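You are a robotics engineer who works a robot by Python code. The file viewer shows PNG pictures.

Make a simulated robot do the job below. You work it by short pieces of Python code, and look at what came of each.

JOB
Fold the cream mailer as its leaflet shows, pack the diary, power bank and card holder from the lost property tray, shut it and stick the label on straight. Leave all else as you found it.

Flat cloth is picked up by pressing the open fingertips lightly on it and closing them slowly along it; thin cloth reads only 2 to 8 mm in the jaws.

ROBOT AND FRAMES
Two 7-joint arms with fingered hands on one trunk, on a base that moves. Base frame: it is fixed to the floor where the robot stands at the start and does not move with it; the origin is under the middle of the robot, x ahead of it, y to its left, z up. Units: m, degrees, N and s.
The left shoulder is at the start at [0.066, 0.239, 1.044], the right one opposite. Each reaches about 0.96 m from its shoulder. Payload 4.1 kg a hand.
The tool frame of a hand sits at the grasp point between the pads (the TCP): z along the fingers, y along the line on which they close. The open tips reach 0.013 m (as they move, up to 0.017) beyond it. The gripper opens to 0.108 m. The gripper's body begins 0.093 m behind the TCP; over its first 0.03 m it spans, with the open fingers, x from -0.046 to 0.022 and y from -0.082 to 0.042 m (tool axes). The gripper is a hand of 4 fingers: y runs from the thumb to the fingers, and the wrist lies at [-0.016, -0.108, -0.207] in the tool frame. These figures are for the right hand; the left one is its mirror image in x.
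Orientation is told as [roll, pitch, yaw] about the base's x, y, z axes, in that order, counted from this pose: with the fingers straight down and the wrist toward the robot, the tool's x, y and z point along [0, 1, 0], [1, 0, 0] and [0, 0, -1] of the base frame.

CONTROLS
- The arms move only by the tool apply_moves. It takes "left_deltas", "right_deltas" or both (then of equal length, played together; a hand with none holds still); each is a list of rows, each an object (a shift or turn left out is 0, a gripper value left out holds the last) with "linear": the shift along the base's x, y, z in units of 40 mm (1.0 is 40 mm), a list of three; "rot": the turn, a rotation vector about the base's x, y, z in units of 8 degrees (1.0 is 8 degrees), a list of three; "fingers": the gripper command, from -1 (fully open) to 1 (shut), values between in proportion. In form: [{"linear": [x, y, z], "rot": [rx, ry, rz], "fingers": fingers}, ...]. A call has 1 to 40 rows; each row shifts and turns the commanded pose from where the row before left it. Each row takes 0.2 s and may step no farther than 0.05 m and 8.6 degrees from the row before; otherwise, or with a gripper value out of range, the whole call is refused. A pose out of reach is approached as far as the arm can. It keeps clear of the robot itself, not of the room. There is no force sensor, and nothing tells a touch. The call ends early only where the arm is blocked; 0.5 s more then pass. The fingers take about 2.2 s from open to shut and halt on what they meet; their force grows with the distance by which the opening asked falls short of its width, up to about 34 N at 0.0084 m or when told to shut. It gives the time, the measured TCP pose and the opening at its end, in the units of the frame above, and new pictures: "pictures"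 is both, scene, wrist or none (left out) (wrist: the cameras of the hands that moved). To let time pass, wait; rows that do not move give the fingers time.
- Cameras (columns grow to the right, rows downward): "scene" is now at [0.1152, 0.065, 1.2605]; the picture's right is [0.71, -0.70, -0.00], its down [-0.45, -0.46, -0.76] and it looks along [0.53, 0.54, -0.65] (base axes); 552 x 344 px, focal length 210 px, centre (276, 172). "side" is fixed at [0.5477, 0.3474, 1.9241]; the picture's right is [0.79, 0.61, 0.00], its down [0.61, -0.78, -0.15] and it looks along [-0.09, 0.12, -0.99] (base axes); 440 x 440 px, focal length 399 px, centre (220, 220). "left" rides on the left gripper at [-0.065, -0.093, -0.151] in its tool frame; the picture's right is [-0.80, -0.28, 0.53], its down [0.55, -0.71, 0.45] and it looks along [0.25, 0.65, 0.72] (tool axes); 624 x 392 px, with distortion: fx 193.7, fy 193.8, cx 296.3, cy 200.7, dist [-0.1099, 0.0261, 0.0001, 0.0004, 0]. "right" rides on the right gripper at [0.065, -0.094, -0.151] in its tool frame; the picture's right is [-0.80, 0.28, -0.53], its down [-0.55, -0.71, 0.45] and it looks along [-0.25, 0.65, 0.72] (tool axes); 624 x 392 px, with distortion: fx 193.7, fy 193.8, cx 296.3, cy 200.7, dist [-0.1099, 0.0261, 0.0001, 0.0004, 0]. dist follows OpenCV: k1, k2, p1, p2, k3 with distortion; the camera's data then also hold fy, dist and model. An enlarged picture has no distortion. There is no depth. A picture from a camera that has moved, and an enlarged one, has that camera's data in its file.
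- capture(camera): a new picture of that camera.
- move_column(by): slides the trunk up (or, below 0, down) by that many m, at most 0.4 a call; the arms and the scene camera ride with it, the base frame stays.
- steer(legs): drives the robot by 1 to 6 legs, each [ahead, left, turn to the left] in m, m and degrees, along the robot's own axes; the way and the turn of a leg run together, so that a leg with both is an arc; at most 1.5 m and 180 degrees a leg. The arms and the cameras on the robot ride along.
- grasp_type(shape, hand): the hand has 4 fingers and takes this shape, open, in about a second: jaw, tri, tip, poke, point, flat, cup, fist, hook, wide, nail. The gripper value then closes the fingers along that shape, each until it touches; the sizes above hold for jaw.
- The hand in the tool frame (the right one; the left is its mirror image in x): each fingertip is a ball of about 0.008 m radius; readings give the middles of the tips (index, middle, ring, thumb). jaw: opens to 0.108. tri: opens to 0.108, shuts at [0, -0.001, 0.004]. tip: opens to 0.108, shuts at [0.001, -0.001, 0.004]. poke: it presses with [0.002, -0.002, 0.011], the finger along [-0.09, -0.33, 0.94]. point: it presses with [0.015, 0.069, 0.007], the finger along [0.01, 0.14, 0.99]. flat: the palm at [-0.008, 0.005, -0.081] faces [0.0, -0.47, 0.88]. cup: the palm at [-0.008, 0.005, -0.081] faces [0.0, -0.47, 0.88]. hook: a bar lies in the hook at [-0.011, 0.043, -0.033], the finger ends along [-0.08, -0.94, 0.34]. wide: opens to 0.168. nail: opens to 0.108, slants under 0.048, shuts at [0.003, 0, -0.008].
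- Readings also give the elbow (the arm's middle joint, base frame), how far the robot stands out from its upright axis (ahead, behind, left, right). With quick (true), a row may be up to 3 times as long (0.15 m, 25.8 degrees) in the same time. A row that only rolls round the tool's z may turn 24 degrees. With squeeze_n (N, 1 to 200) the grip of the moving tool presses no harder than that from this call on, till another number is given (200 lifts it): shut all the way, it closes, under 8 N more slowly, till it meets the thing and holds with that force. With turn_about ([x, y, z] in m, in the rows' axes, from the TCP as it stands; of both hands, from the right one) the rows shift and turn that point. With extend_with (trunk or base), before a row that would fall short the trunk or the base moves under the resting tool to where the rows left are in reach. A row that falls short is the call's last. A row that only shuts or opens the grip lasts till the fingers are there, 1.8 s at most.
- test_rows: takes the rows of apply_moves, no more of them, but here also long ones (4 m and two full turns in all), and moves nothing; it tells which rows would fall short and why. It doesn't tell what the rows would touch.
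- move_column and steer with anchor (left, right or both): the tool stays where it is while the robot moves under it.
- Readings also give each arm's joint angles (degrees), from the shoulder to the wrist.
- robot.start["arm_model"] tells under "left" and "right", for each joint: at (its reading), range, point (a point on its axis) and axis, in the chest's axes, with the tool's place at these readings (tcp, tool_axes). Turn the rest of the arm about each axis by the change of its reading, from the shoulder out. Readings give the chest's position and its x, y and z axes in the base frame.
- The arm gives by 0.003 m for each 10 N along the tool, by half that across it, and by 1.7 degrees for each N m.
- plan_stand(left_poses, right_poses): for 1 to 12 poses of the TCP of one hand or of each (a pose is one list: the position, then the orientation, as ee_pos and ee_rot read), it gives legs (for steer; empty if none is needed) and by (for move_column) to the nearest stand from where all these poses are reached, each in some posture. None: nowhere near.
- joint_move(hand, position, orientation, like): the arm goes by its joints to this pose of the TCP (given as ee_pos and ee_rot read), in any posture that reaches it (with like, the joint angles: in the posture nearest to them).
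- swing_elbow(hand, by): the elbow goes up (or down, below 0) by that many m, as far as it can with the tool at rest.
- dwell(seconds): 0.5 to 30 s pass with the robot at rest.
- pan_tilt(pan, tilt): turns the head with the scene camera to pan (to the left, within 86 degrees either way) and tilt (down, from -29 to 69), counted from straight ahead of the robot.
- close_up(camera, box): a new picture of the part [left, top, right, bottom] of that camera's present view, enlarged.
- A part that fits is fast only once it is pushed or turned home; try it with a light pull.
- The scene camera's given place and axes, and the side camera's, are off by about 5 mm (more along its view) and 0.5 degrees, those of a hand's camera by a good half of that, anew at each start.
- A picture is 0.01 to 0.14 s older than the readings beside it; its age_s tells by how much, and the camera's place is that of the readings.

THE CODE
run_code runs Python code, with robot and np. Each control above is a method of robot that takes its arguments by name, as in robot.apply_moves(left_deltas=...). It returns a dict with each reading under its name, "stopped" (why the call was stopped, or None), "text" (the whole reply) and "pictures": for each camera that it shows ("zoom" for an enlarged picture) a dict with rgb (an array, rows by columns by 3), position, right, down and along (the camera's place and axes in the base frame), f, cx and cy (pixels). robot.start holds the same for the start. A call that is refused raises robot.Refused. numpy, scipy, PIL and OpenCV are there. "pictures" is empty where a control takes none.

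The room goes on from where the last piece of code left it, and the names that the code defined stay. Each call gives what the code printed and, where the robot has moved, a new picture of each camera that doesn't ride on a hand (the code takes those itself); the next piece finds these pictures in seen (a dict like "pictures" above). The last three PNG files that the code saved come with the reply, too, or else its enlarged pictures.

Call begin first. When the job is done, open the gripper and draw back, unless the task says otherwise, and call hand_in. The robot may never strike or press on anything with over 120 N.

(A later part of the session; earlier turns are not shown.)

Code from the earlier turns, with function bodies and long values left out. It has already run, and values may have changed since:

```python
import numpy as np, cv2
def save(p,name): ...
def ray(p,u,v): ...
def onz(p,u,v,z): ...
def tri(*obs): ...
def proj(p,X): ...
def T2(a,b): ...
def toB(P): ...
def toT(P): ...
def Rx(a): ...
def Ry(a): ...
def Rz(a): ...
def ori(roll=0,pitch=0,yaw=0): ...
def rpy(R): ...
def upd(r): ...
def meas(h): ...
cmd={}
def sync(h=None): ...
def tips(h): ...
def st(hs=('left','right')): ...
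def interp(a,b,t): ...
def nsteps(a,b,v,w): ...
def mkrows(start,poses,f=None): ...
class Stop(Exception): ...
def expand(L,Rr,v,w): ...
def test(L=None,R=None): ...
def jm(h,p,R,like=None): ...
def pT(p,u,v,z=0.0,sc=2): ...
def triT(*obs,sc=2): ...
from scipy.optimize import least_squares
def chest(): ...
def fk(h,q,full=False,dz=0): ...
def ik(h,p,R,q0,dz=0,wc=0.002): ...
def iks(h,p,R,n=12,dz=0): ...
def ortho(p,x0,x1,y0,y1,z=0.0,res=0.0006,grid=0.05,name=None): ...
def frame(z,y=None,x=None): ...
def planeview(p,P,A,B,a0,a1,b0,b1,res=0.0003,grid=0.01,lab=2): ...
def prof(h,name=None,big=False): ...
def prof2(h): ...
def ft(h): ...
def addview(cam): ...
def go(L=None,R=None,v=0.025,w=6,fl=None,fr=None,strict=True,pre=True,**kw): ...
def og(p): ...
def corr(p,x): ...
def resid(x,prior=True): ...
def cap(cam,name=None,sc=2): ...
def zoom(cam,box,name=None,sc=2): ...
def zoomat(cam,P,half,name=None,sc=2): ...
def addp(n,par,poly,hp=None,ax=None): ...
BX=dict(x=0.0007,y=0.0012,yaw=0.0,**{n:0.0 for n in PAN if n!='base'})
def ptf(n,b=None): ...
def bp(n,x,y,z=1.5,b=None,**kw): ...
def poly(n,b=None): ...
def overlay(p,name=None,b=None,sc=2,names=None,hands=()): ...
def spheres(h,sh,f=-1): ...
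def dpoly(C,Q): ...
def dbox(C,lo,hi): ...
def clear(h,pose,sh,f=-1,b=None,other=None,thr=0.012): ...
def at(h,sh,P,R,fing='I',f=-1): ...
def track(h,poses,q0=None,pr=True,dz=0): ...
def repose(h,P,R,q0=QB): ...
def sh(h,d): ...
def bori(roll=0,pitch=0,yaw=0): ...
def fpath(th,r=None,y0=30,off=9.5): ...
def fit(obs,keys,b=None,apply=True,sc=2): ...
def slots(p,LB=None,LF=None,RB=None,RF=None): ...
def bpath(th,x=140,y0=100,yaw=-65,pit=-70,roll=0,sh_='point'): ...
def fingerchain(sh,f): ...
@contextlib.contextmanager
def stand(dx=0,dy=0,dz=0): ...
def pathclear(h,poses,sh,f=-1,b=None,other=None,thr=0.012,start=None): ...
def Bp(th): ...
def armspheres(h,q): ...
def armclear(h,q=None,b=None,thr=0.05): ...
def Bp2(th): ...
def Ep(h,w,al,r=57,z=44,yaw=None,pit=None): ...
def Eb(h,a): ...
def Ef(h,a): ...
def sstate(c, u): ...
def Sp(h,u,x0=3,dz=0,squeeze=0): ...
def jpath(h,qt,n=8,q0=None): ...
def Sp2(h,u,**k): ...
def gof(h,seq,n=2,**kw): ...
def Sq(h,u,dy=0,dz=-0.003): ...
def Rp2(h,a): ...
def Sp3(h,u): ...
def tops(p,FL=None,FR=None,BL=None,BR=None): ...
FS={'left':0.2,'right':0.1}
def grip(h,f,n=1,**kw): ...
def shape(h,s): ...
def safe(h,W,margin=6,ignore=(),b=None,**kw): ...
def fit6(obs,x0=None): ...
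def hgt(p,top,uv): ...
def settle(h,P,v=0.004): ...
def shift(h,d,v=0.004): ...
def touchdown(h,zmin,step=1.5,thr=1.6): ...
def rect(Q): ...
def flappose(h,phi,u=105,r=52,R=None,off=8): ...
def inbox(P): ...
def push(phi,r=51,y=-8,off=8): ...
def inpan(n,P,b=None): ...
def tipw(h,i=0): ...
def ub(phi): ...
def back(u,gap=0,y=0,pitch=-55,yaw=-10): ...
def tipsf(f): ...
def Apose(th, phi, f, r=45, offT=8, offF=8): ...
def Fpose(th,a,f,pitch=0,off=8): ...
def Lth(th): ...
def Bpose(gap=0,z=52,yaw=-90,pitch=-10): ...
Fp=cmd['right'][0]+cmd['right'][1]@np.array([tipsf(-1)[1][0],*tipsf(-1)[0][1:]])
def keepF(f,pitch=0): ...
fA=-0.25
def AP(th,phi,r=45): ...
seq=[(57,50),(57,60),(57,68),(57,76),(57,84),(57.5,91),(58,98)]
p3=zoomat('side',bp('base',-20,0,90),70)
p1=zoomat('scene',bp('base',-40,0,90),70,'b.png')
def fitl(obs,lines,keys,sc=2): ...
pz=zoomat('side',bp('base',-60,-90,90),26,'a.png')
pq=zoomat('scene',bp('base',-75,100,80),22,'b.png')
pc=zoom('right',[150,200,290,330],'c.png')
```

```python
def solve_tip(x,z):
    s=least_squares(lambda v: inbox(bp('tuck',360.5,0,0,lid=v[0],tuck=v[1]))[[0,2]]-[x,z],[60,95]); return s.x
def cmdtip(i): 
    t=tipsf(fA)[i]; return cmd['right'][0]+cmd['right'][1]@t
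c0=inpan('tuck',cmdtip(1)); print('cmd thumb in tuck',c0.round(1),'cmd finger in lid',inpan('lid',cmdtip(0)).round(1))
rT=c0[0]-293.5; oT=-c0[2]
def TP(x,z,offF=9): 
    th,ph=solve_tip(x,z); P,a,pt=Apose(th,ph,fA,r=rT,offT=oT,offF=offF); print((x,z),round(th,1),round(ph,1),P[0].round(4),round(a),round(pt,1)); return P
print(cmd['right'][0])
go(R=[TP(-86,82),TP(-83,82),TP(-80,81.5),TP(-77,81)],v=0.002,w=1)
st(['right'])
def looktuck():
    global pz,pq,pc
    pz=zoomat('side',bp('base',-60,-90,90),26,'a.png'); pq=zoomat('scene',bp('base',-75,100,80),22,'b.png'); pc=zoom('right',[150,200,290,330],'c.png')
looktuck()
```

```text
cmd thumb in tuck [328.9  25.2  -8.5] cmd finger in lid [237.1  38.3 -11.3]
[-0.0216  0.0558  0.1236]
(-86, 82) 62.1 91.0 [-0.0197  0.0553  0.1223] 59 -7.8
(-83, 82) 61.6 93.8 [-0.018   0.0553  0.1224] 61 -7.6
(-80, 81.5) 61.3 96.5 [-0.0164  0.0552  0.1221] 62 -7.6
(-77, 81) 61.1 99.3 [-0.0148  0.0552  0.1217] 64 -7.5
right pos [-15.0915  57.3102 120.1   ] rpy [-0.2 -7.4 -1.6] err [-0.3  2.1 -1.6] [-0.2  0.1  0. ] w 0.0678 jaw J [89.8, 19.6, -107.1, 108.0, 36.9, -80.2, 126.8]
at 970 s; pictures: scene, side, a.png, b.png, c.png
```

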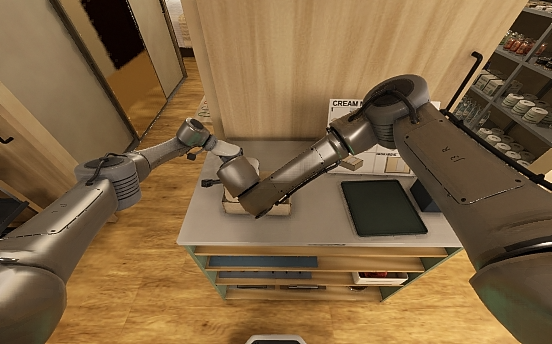

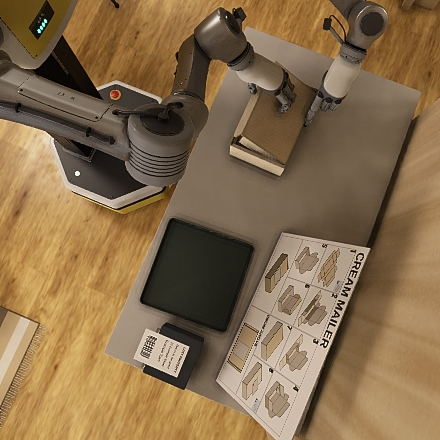

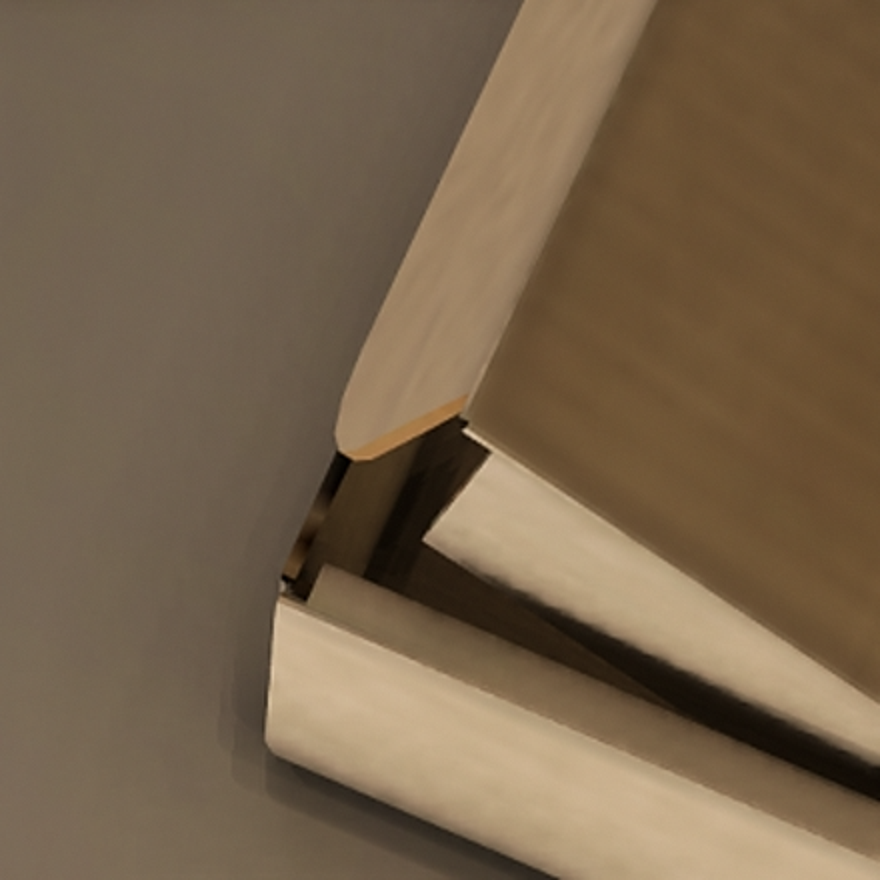

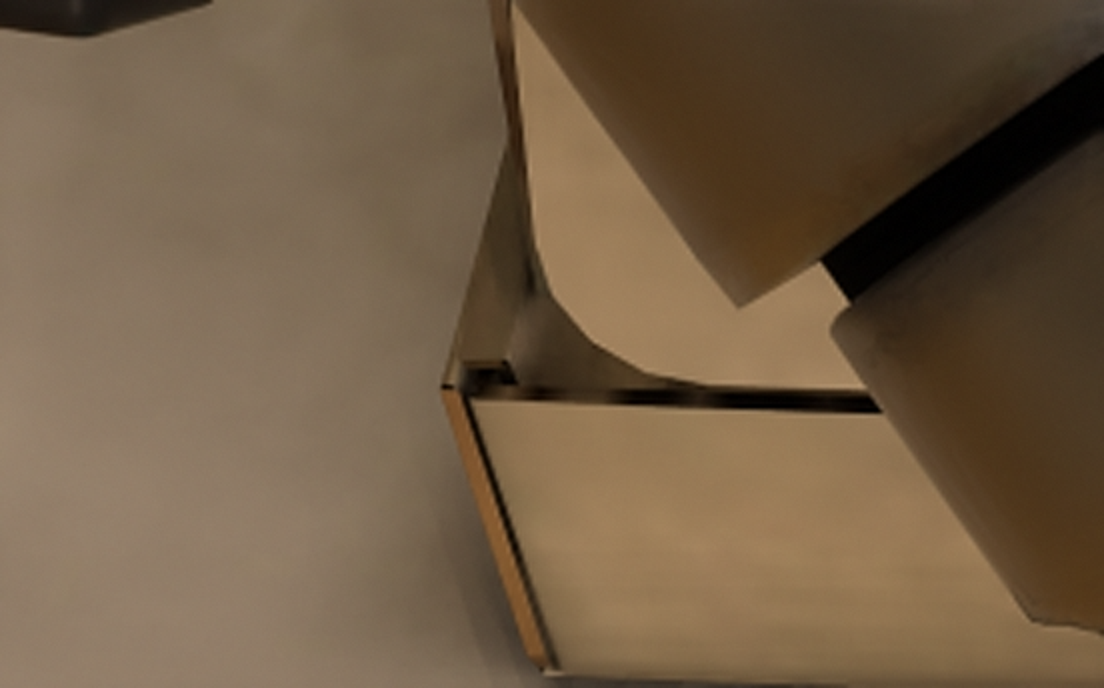

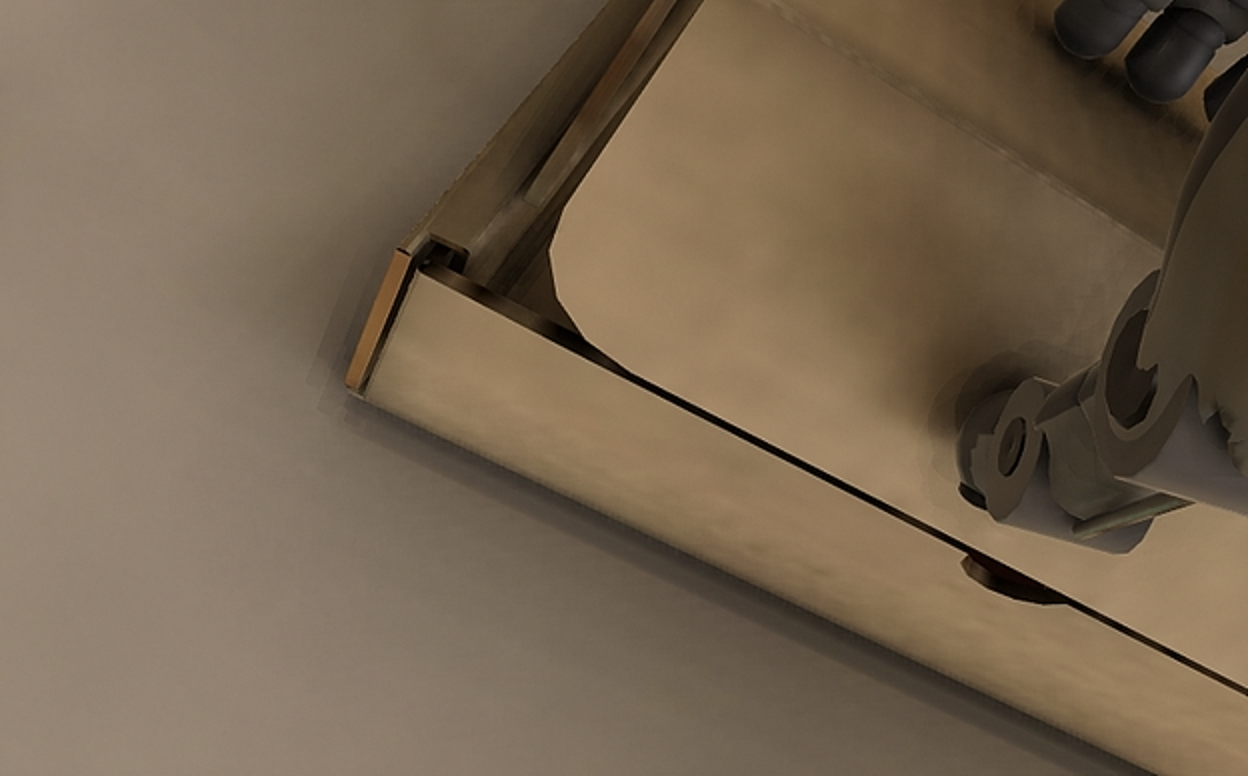

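```python
go(R=[TP(-75,80),TP(-73.5,79),TP(-72,78)],v=0.001,w=1)
st(['right']); looktuck()
```

```text
(-75, 80) 61.2 101.1 [-0.0139  0.0552  0.1209] 65 -7.7
(-73.5, 79) 61.4 102.5 [-0.0133  0.0552  0.1201] 66 -8.0
(-72, 78) 61.6 103.8 [-0.0128  0.0551  0.1192] 67 -8.2
right pos [-12.9797  54.7724 118.1   ] rpy [-0.4 -7.7 -1.6] err [-0.2 -0.4 -1.1] [-0.4  0.5 -0. ] w 0.0676 jaw J [89.5, 19.5, -107.3, 107.7, 36.3, -80.1, 126.8]
at 972 s; pictures: scene, side, a.png, b.png, c.png
```

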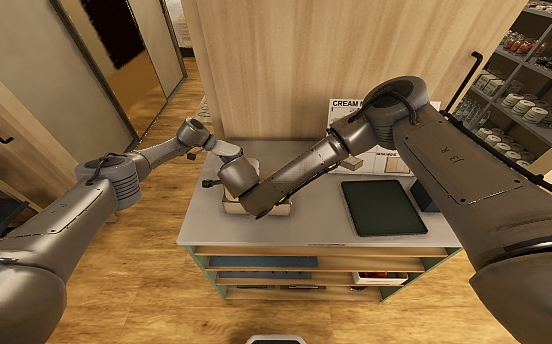

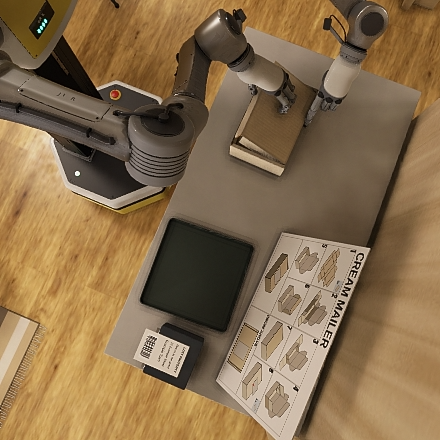

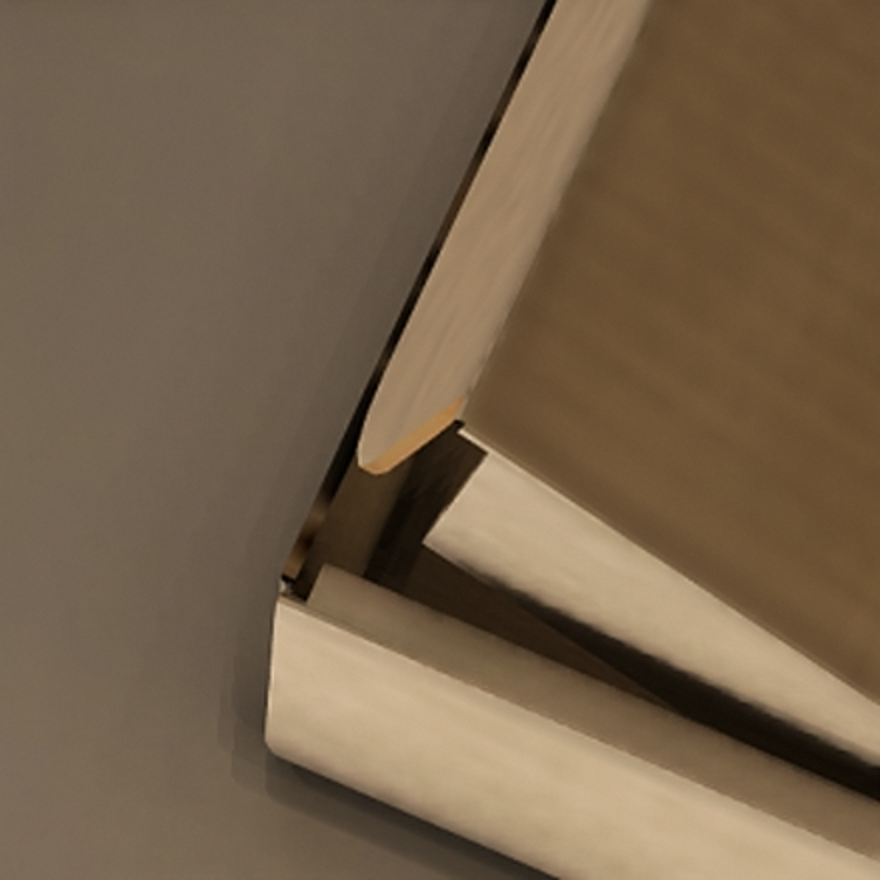

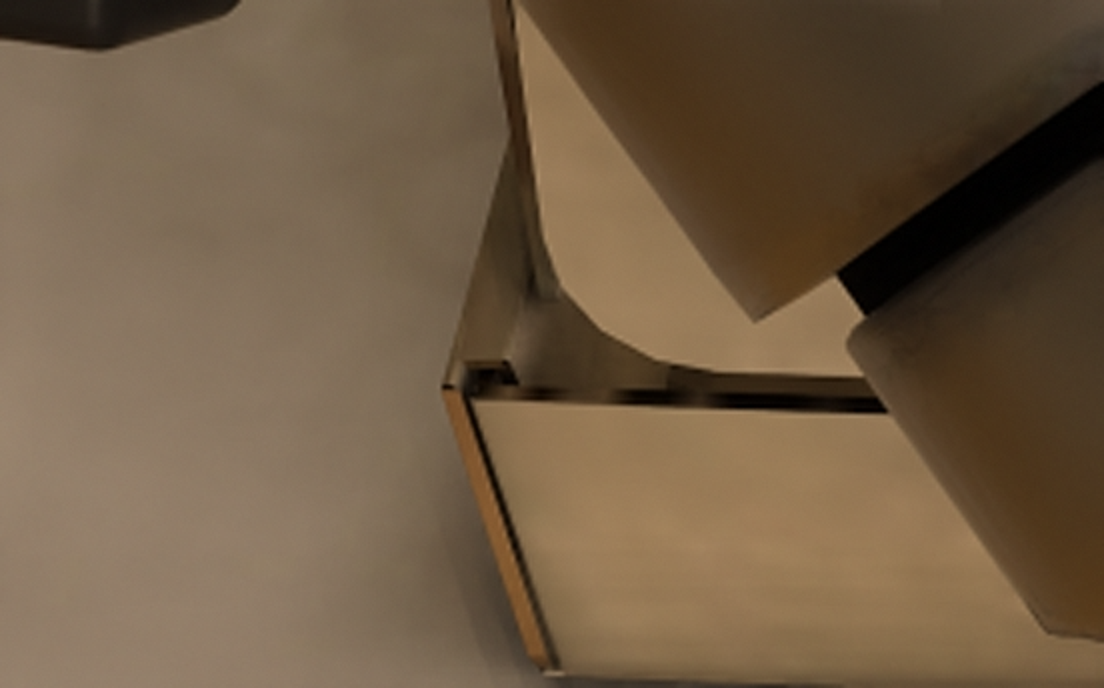

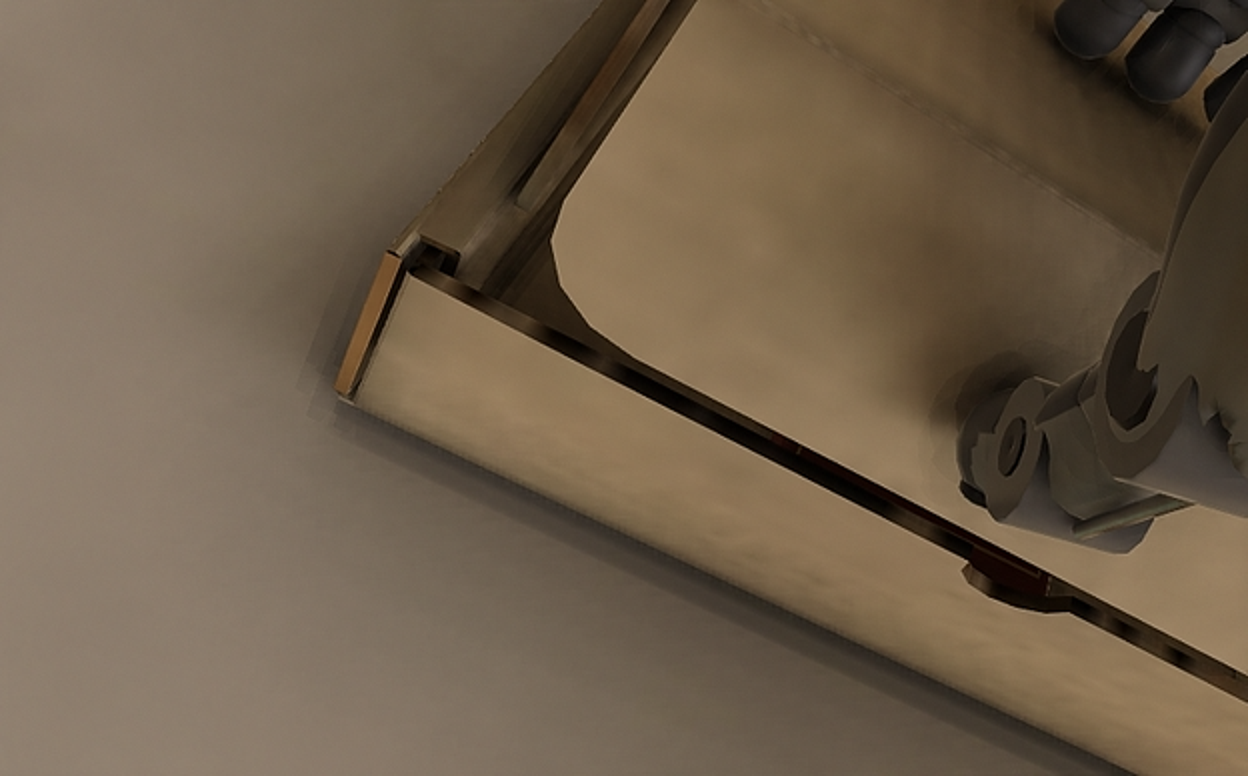

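```python
go(R=[TP(-70.5,77,8.5),TP(-70,75,8),TP(-70,72,7.5),TP(-70,69,7)],v=0.001,w=1)
st(['right']); looktuck()
```

```text
(-70.5, 77) 61.8 105.1 [-0.0122  0.0551  0.1181] 68 -8.0
(-70, 75) 62.6 105.6 [-0.0124  0.0551  0.1163] 68 -8.4
(-70, 72) 63.8 105.6 [-0.0132  0.0552  0.1138] 69 -9.1
(-70, 69) 65.0 105.5 [-0.0139  0.0552  0.1113] 69 -9.9
right pos [-13.7996  56.3401 111.5   ] rpy [ -0.1 -10.   -1.6] err [0.1 1.2 0.2] [-0.1 -0.1  0. ] w 0.0675 jaw J [88.4, 18.7, -108.5, 107.4, 33.1, -81.6, 128.4]
at 974 s; pictures: scene, side, a.png, b.png, c.png
```

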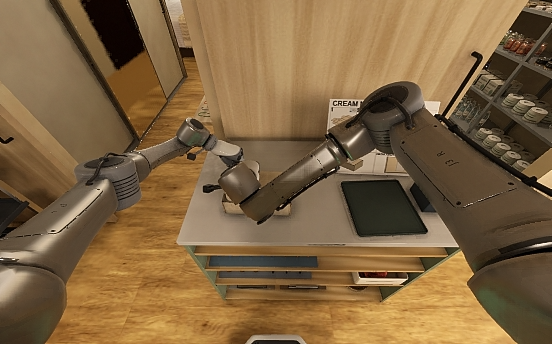

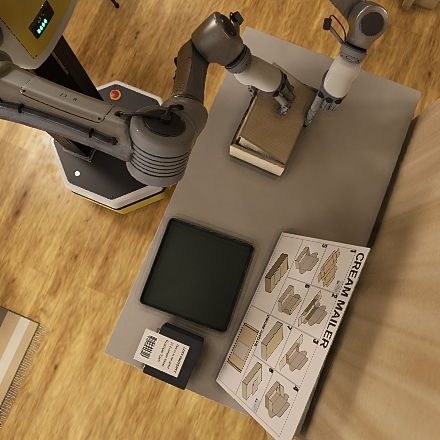

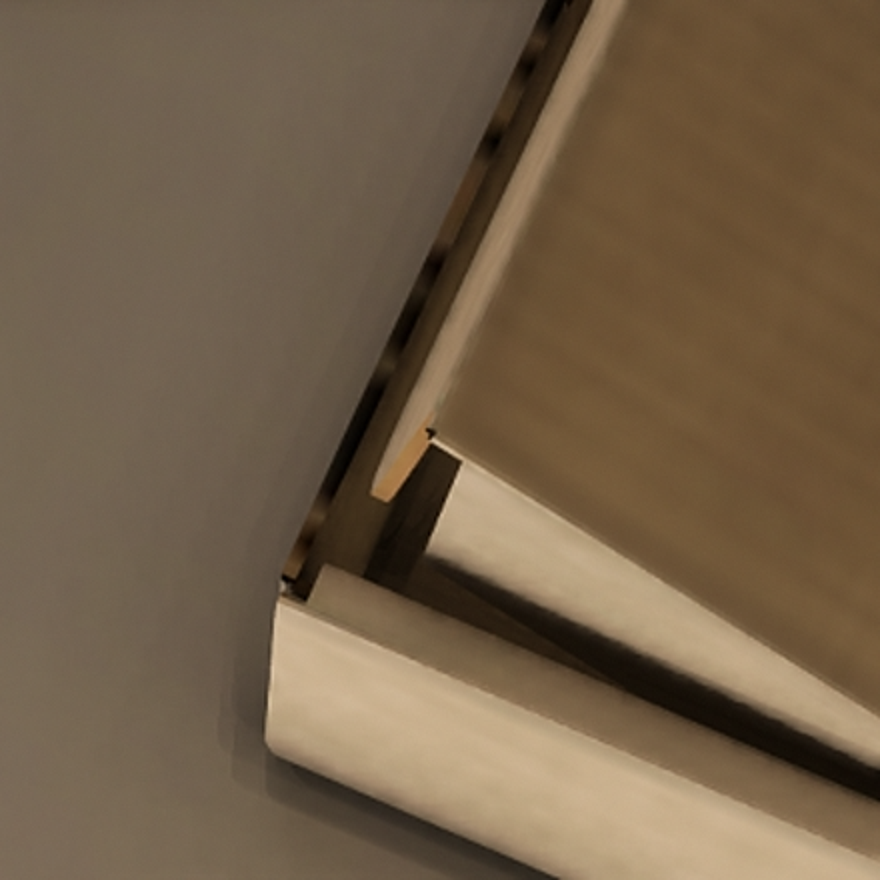

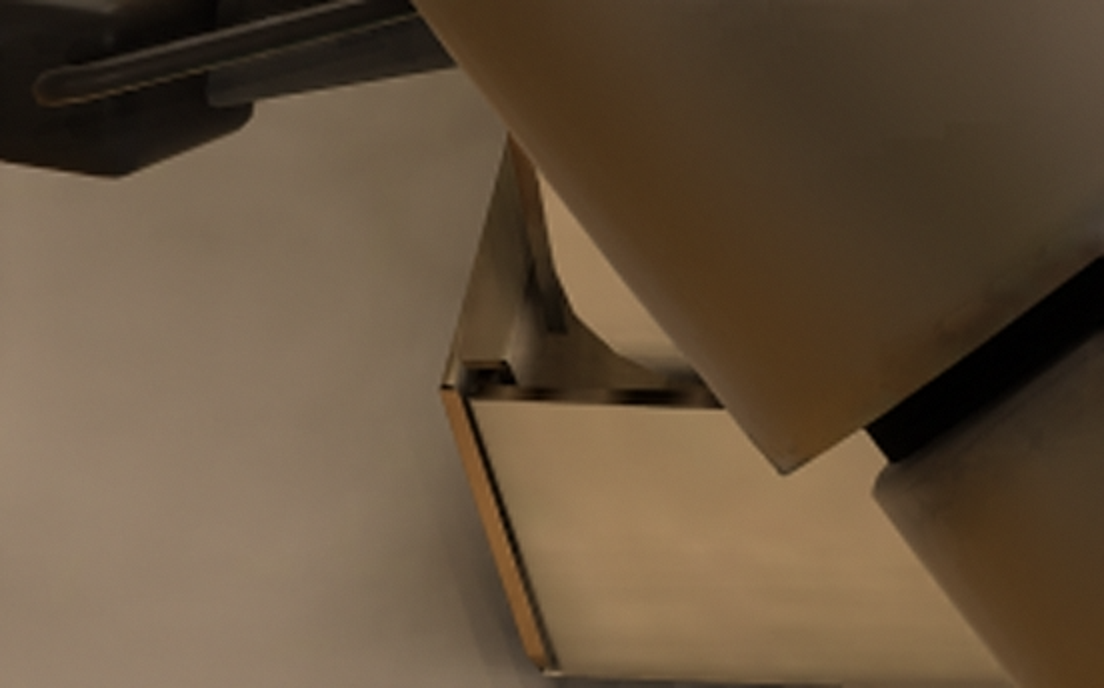

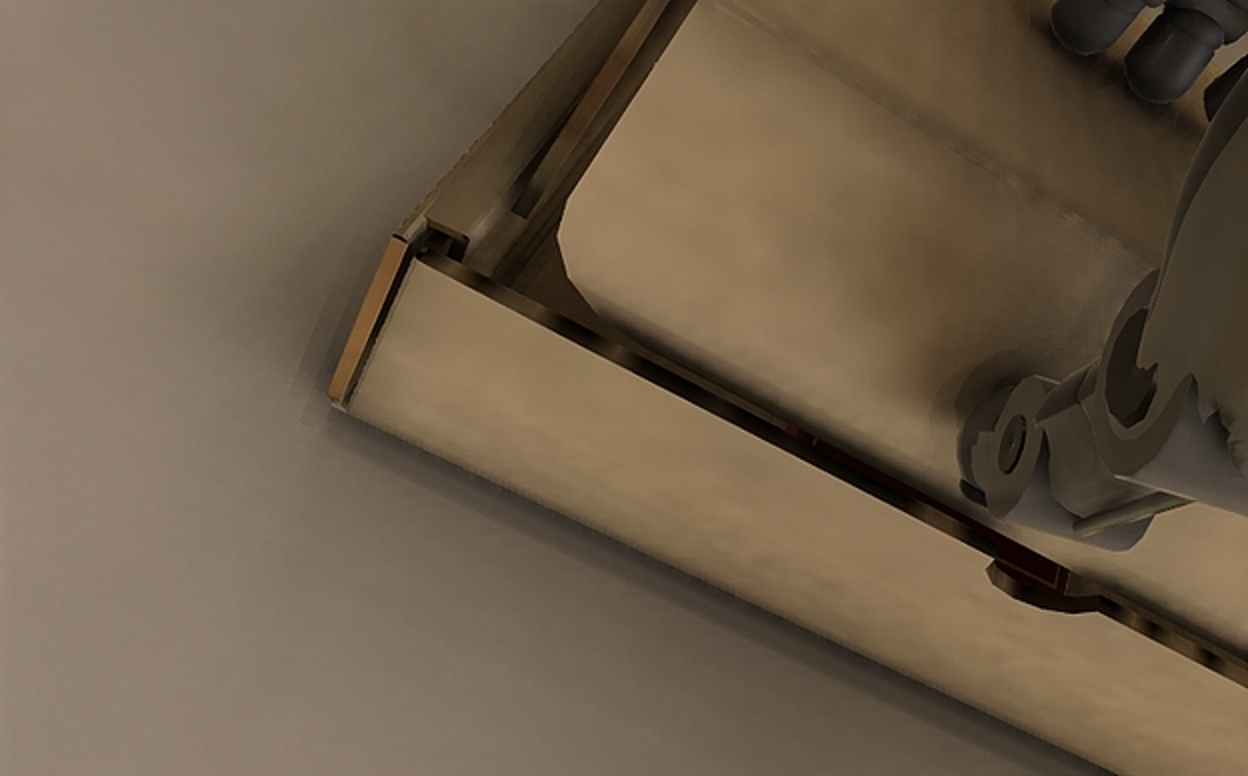

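```python
go(R=[TP(-71,65,6.5),TP(-72.5,61,6.5),TP(-74.5,57,6)],v=0.002,w=1)
BX['lid'],BX['tuck']=solve_tip(-74.5,58)
Fp=cmdtip(0); Fp=cmd['right'][0]+cmd['right'][1]@np.array([tipsf(fA)[1][0],*tipsf(fA)[0][1:]])
pt0=rpy(cmd['right'][1])[1]; print(pt0, inbox(tipw('right',3)))
gof('right',[(keepF(f,p),f) for f,p in ((-0.35,pt0+2),(-0.45,pt0+5),(-0.55,pt0+8))],n=3); FS['right']=fA=-0.55
st(['right']); print(inpan('lid',tipw('right',0)).round(1), inbox(tipw('right',3))); looktuck()
```

```text
(-71, 65) 66.6 104.4 [-0.0155  0.0552  0.1081] 69 -11.2
(-72.5, 61) 68.3 102.9 [-0.0174  0.0553  0.1053] 68 -12.8
(-74.5, 57) 70.0 100.7 [-0.0194  0.0553  0.1021] 67 -14.1
-14.05950294596109 [-78.2743  26.6371  88.0686]
right pos [-25.3423  56.5545 106.9   ] rpy [-0.2 -6.3 -1.4] err [ 2.2 -0.2 -0. ] [-0.2 -0.2  0.2] w 0.0856 jaw J [87.8, 18.7, -107.4, 107.9, 35.9, -80.6, 127.2]
[225.1  39.6  -6.7] [-93.9451  23.8265  98.651 ]
at 978 s; pictures: scene, side, a.png, b.png, c.png
```

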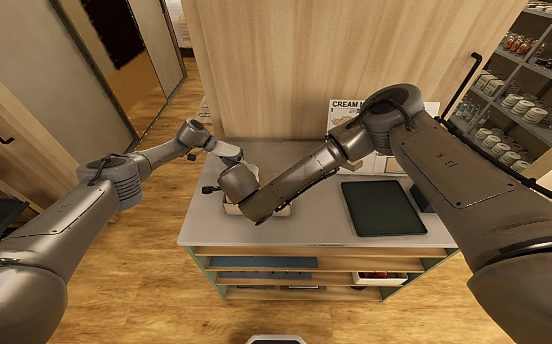

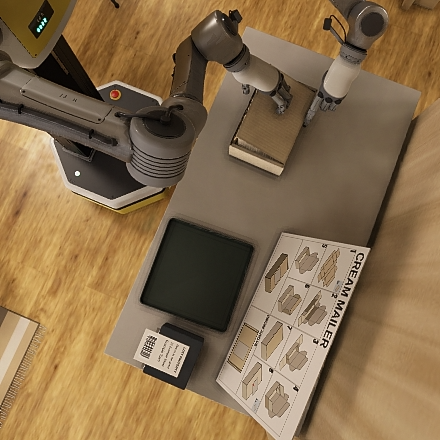

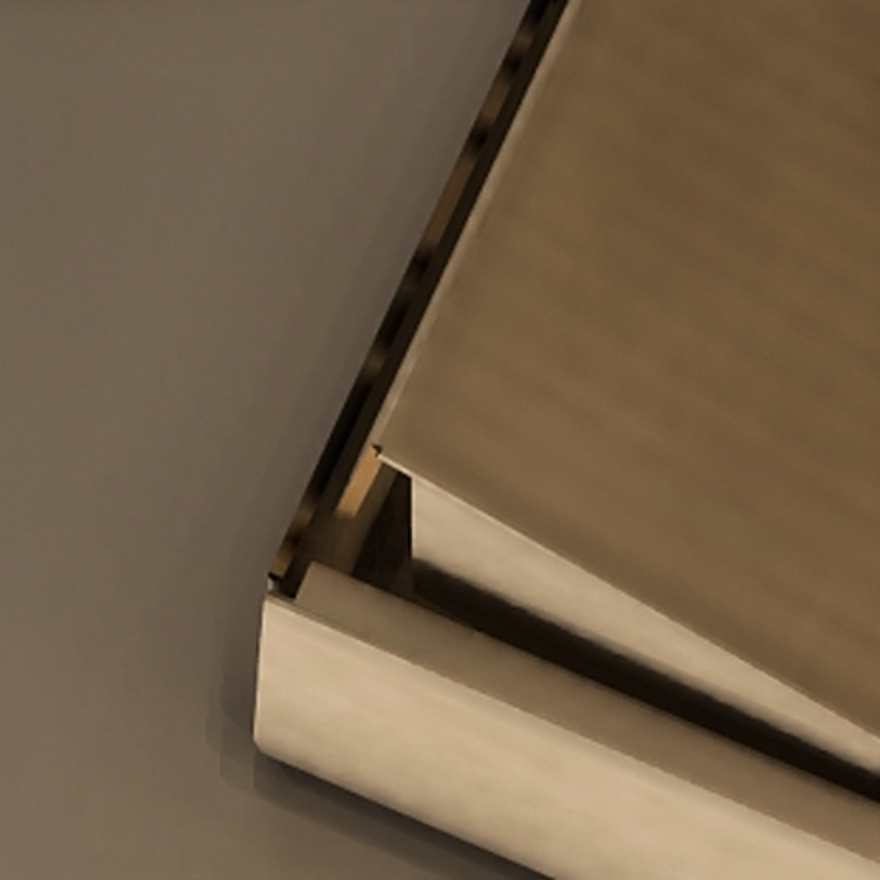

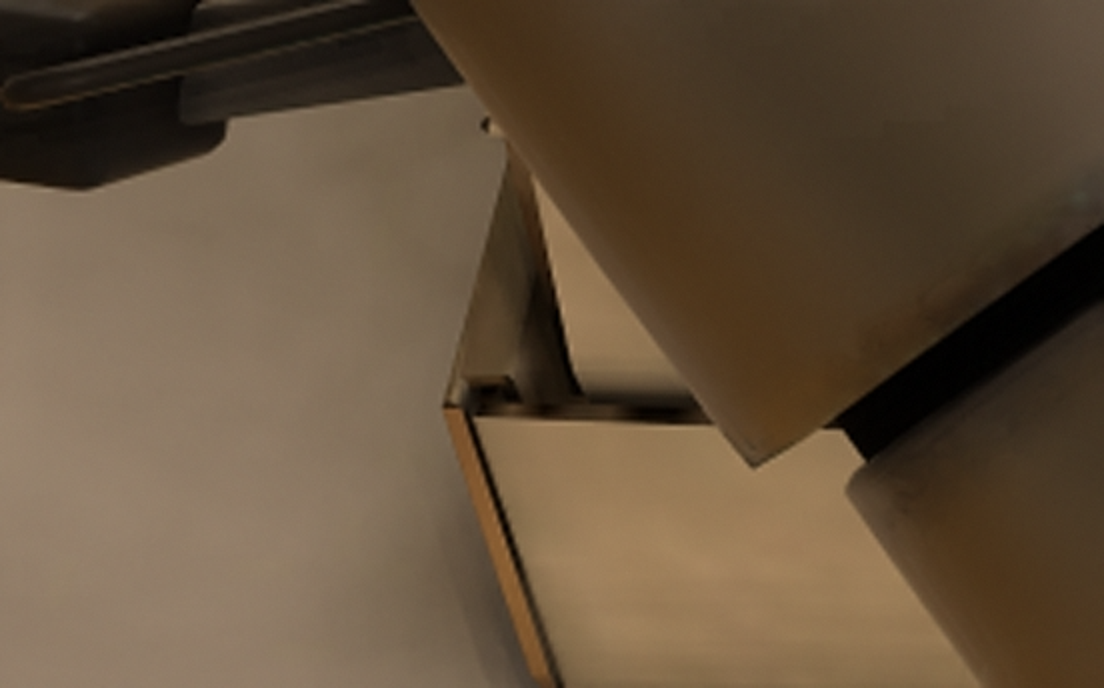

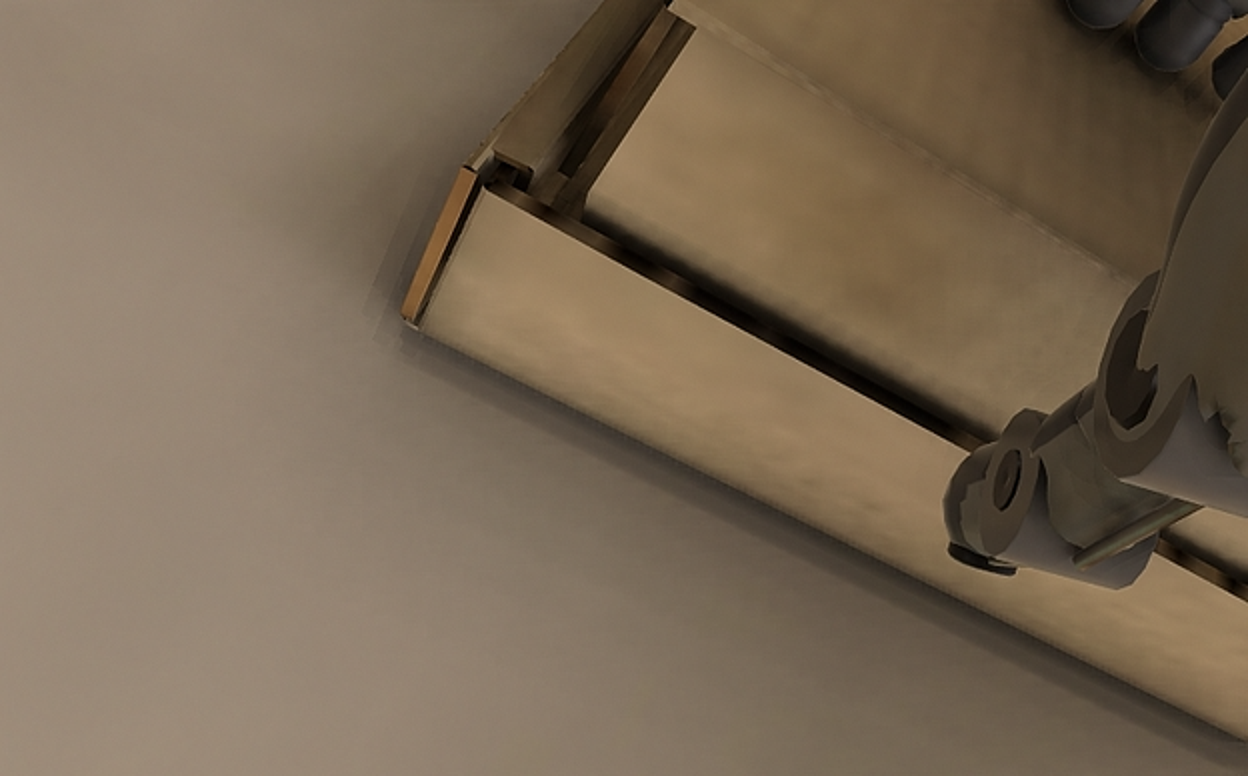

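```python
BX['x']=0.0168
ths=np.arange(72,89,2)
go(R=[Fpose(Lth(t),np.interp(t,[70,88],[67,48]),fA,pitch=np.interp(t,[70,80],[-6,0]),off=6.5) for t in ths],v=0.003,w=1.5)
st(['right']); print(inbox(tipw('right',0)))
for k in range(4):
    shift('right',[0,0,-1.5],v=0.002); print(inbox(tipw('right',0)).round(1), ((meas('right')[0]-cmd['right'][0])*1000).round(1))
    if (meas('right')[0]-cmd['right'][0])[2]>0.003: break
BX['lid']=Lth(90); BX['tuck']=88
looktuck()
```

```text
right pos [-52.2973  57.6129  88.6   ] rpy [-0.2 -0.1 -1.7] err [ 2.   0.1 -1.6] [-0.2 -0.1 -0.1] w 0.0849 jaw J [87.3, 18.7, -106.3, 109.2, 41.0, -78.9, 126.6]
[-20.2862  39.0205  84.8564]
[-19.3  39.8  83.1] [ 3.   0.9 -1.8]
[-21.   39.7  80.5] [ 1.3  0.8 -3. ]
[-20.5  38.9  81.7] [ 1.8 -0.  -0.2]
[-20.5  38.8  81.9] [1.8 0.1 1.3]
at 984 s; pictures: scene, side, a.png, b.png, c.png
```

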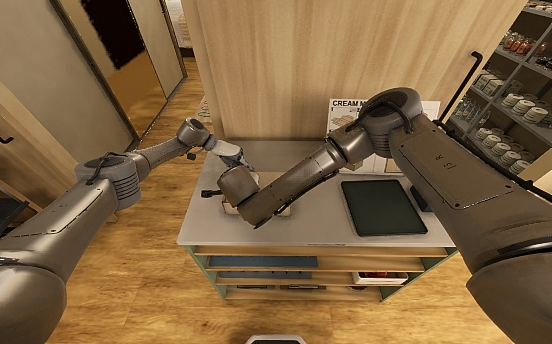

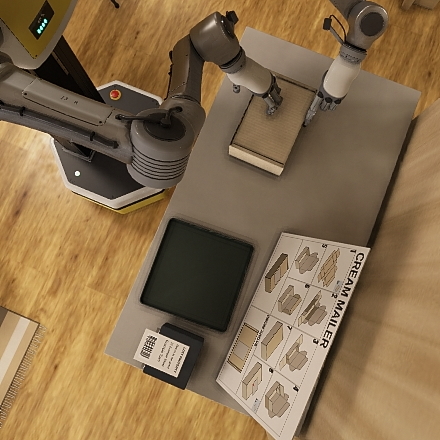

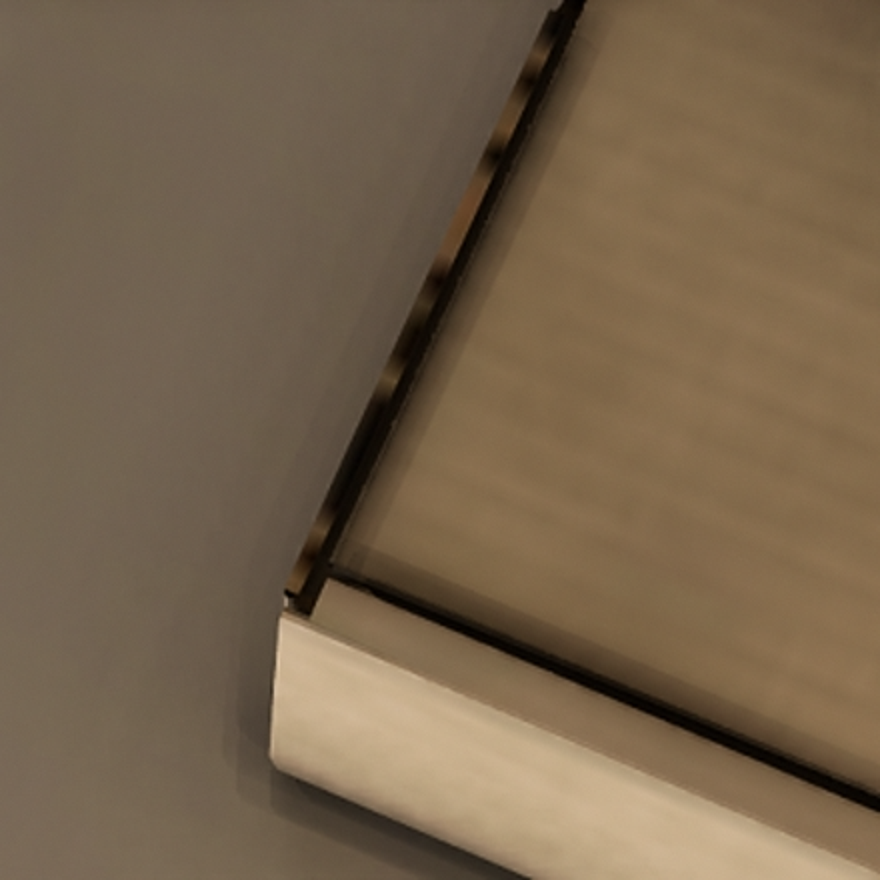

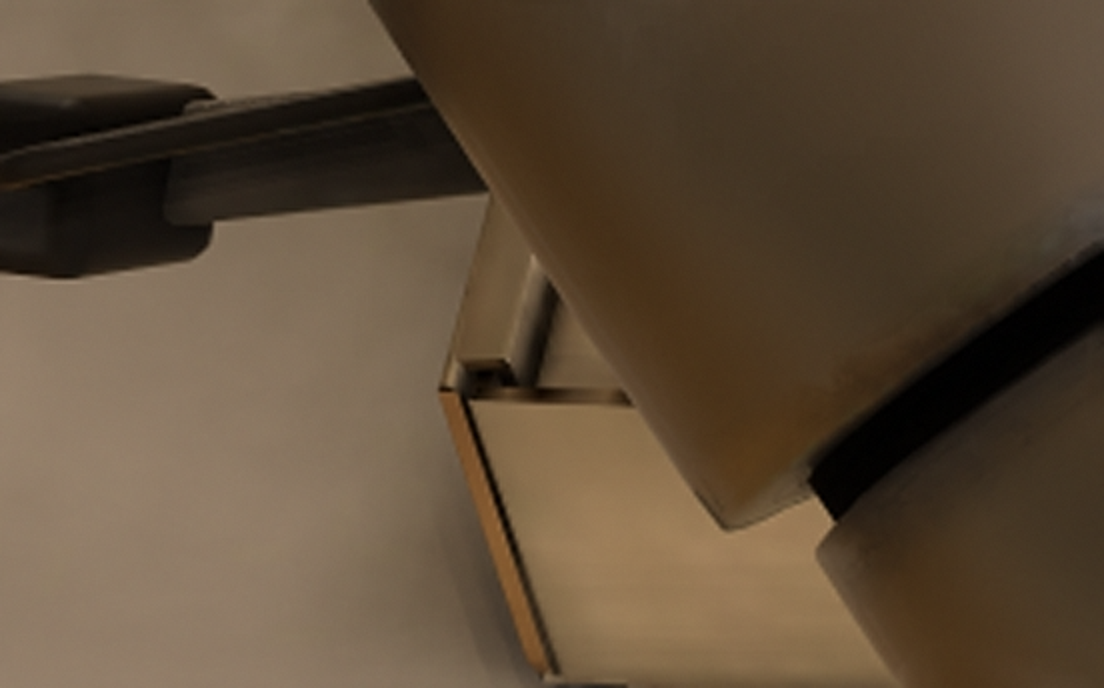

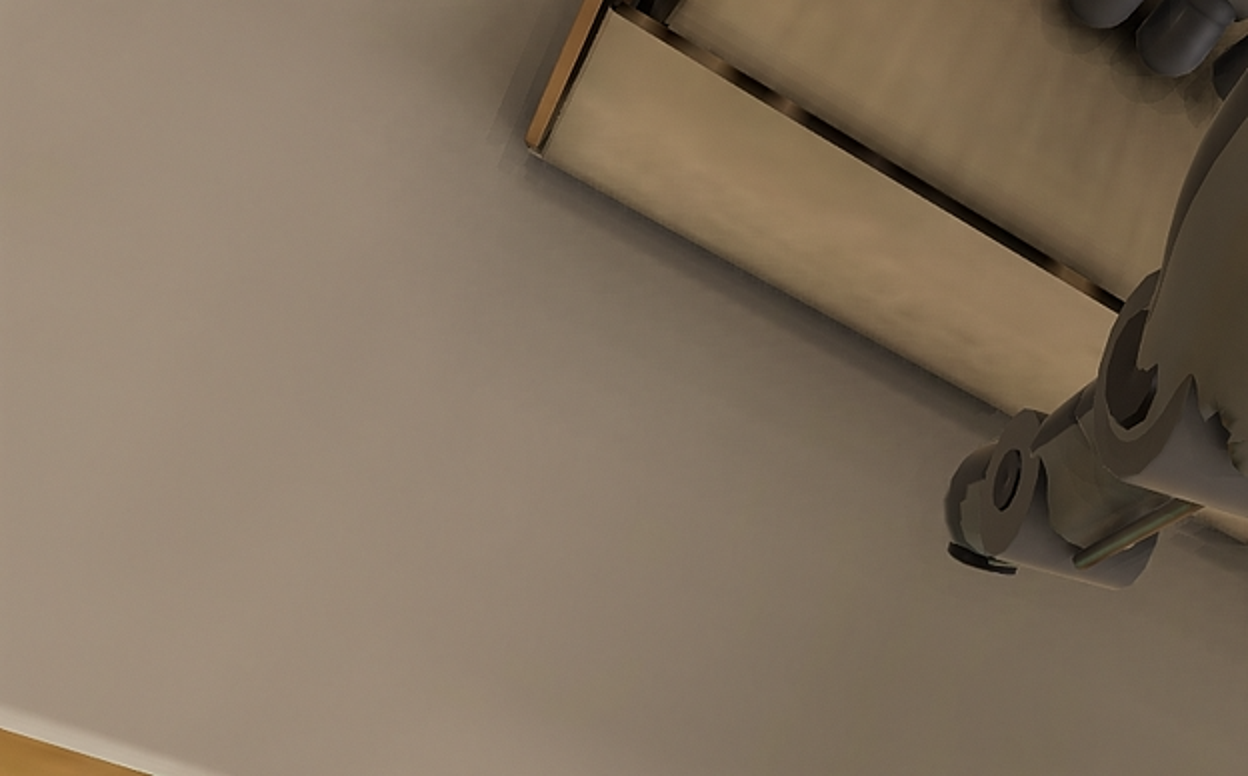

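```python
shift('right',[0,0,-1],v=0.001); upd(robot.dwell(seconds=1.0))
shift('right',[0,0,16],v=0.0015)
looktuck()
shift('right',[0,0,40],v=0.008)
go(L=Bpose(25),v=0.008)
safe('left',[(Bpose(25)[0]+[0,0.08,0.08],Bpose(25)[1]),(np.array([-0.02,0.33,0.17]),ori(0,-10,-75))])
safe('right',[(np.array([-0.03,-0.22,0.24]),ori(0,0,30))])
p1=zoomat('scene',bp('base',0,0,60),65,'b.png'); pl=cap('left'); c=proj(pl,toB(bp('base',0,50,60)))[0]; pl=zoom('left',[c[0]-80,c[1]-60,c[0]+80,c[1]+60],'c.png')
```

```text
at 998 s; pictures: scene, side, a.png, b.png, c.png
```

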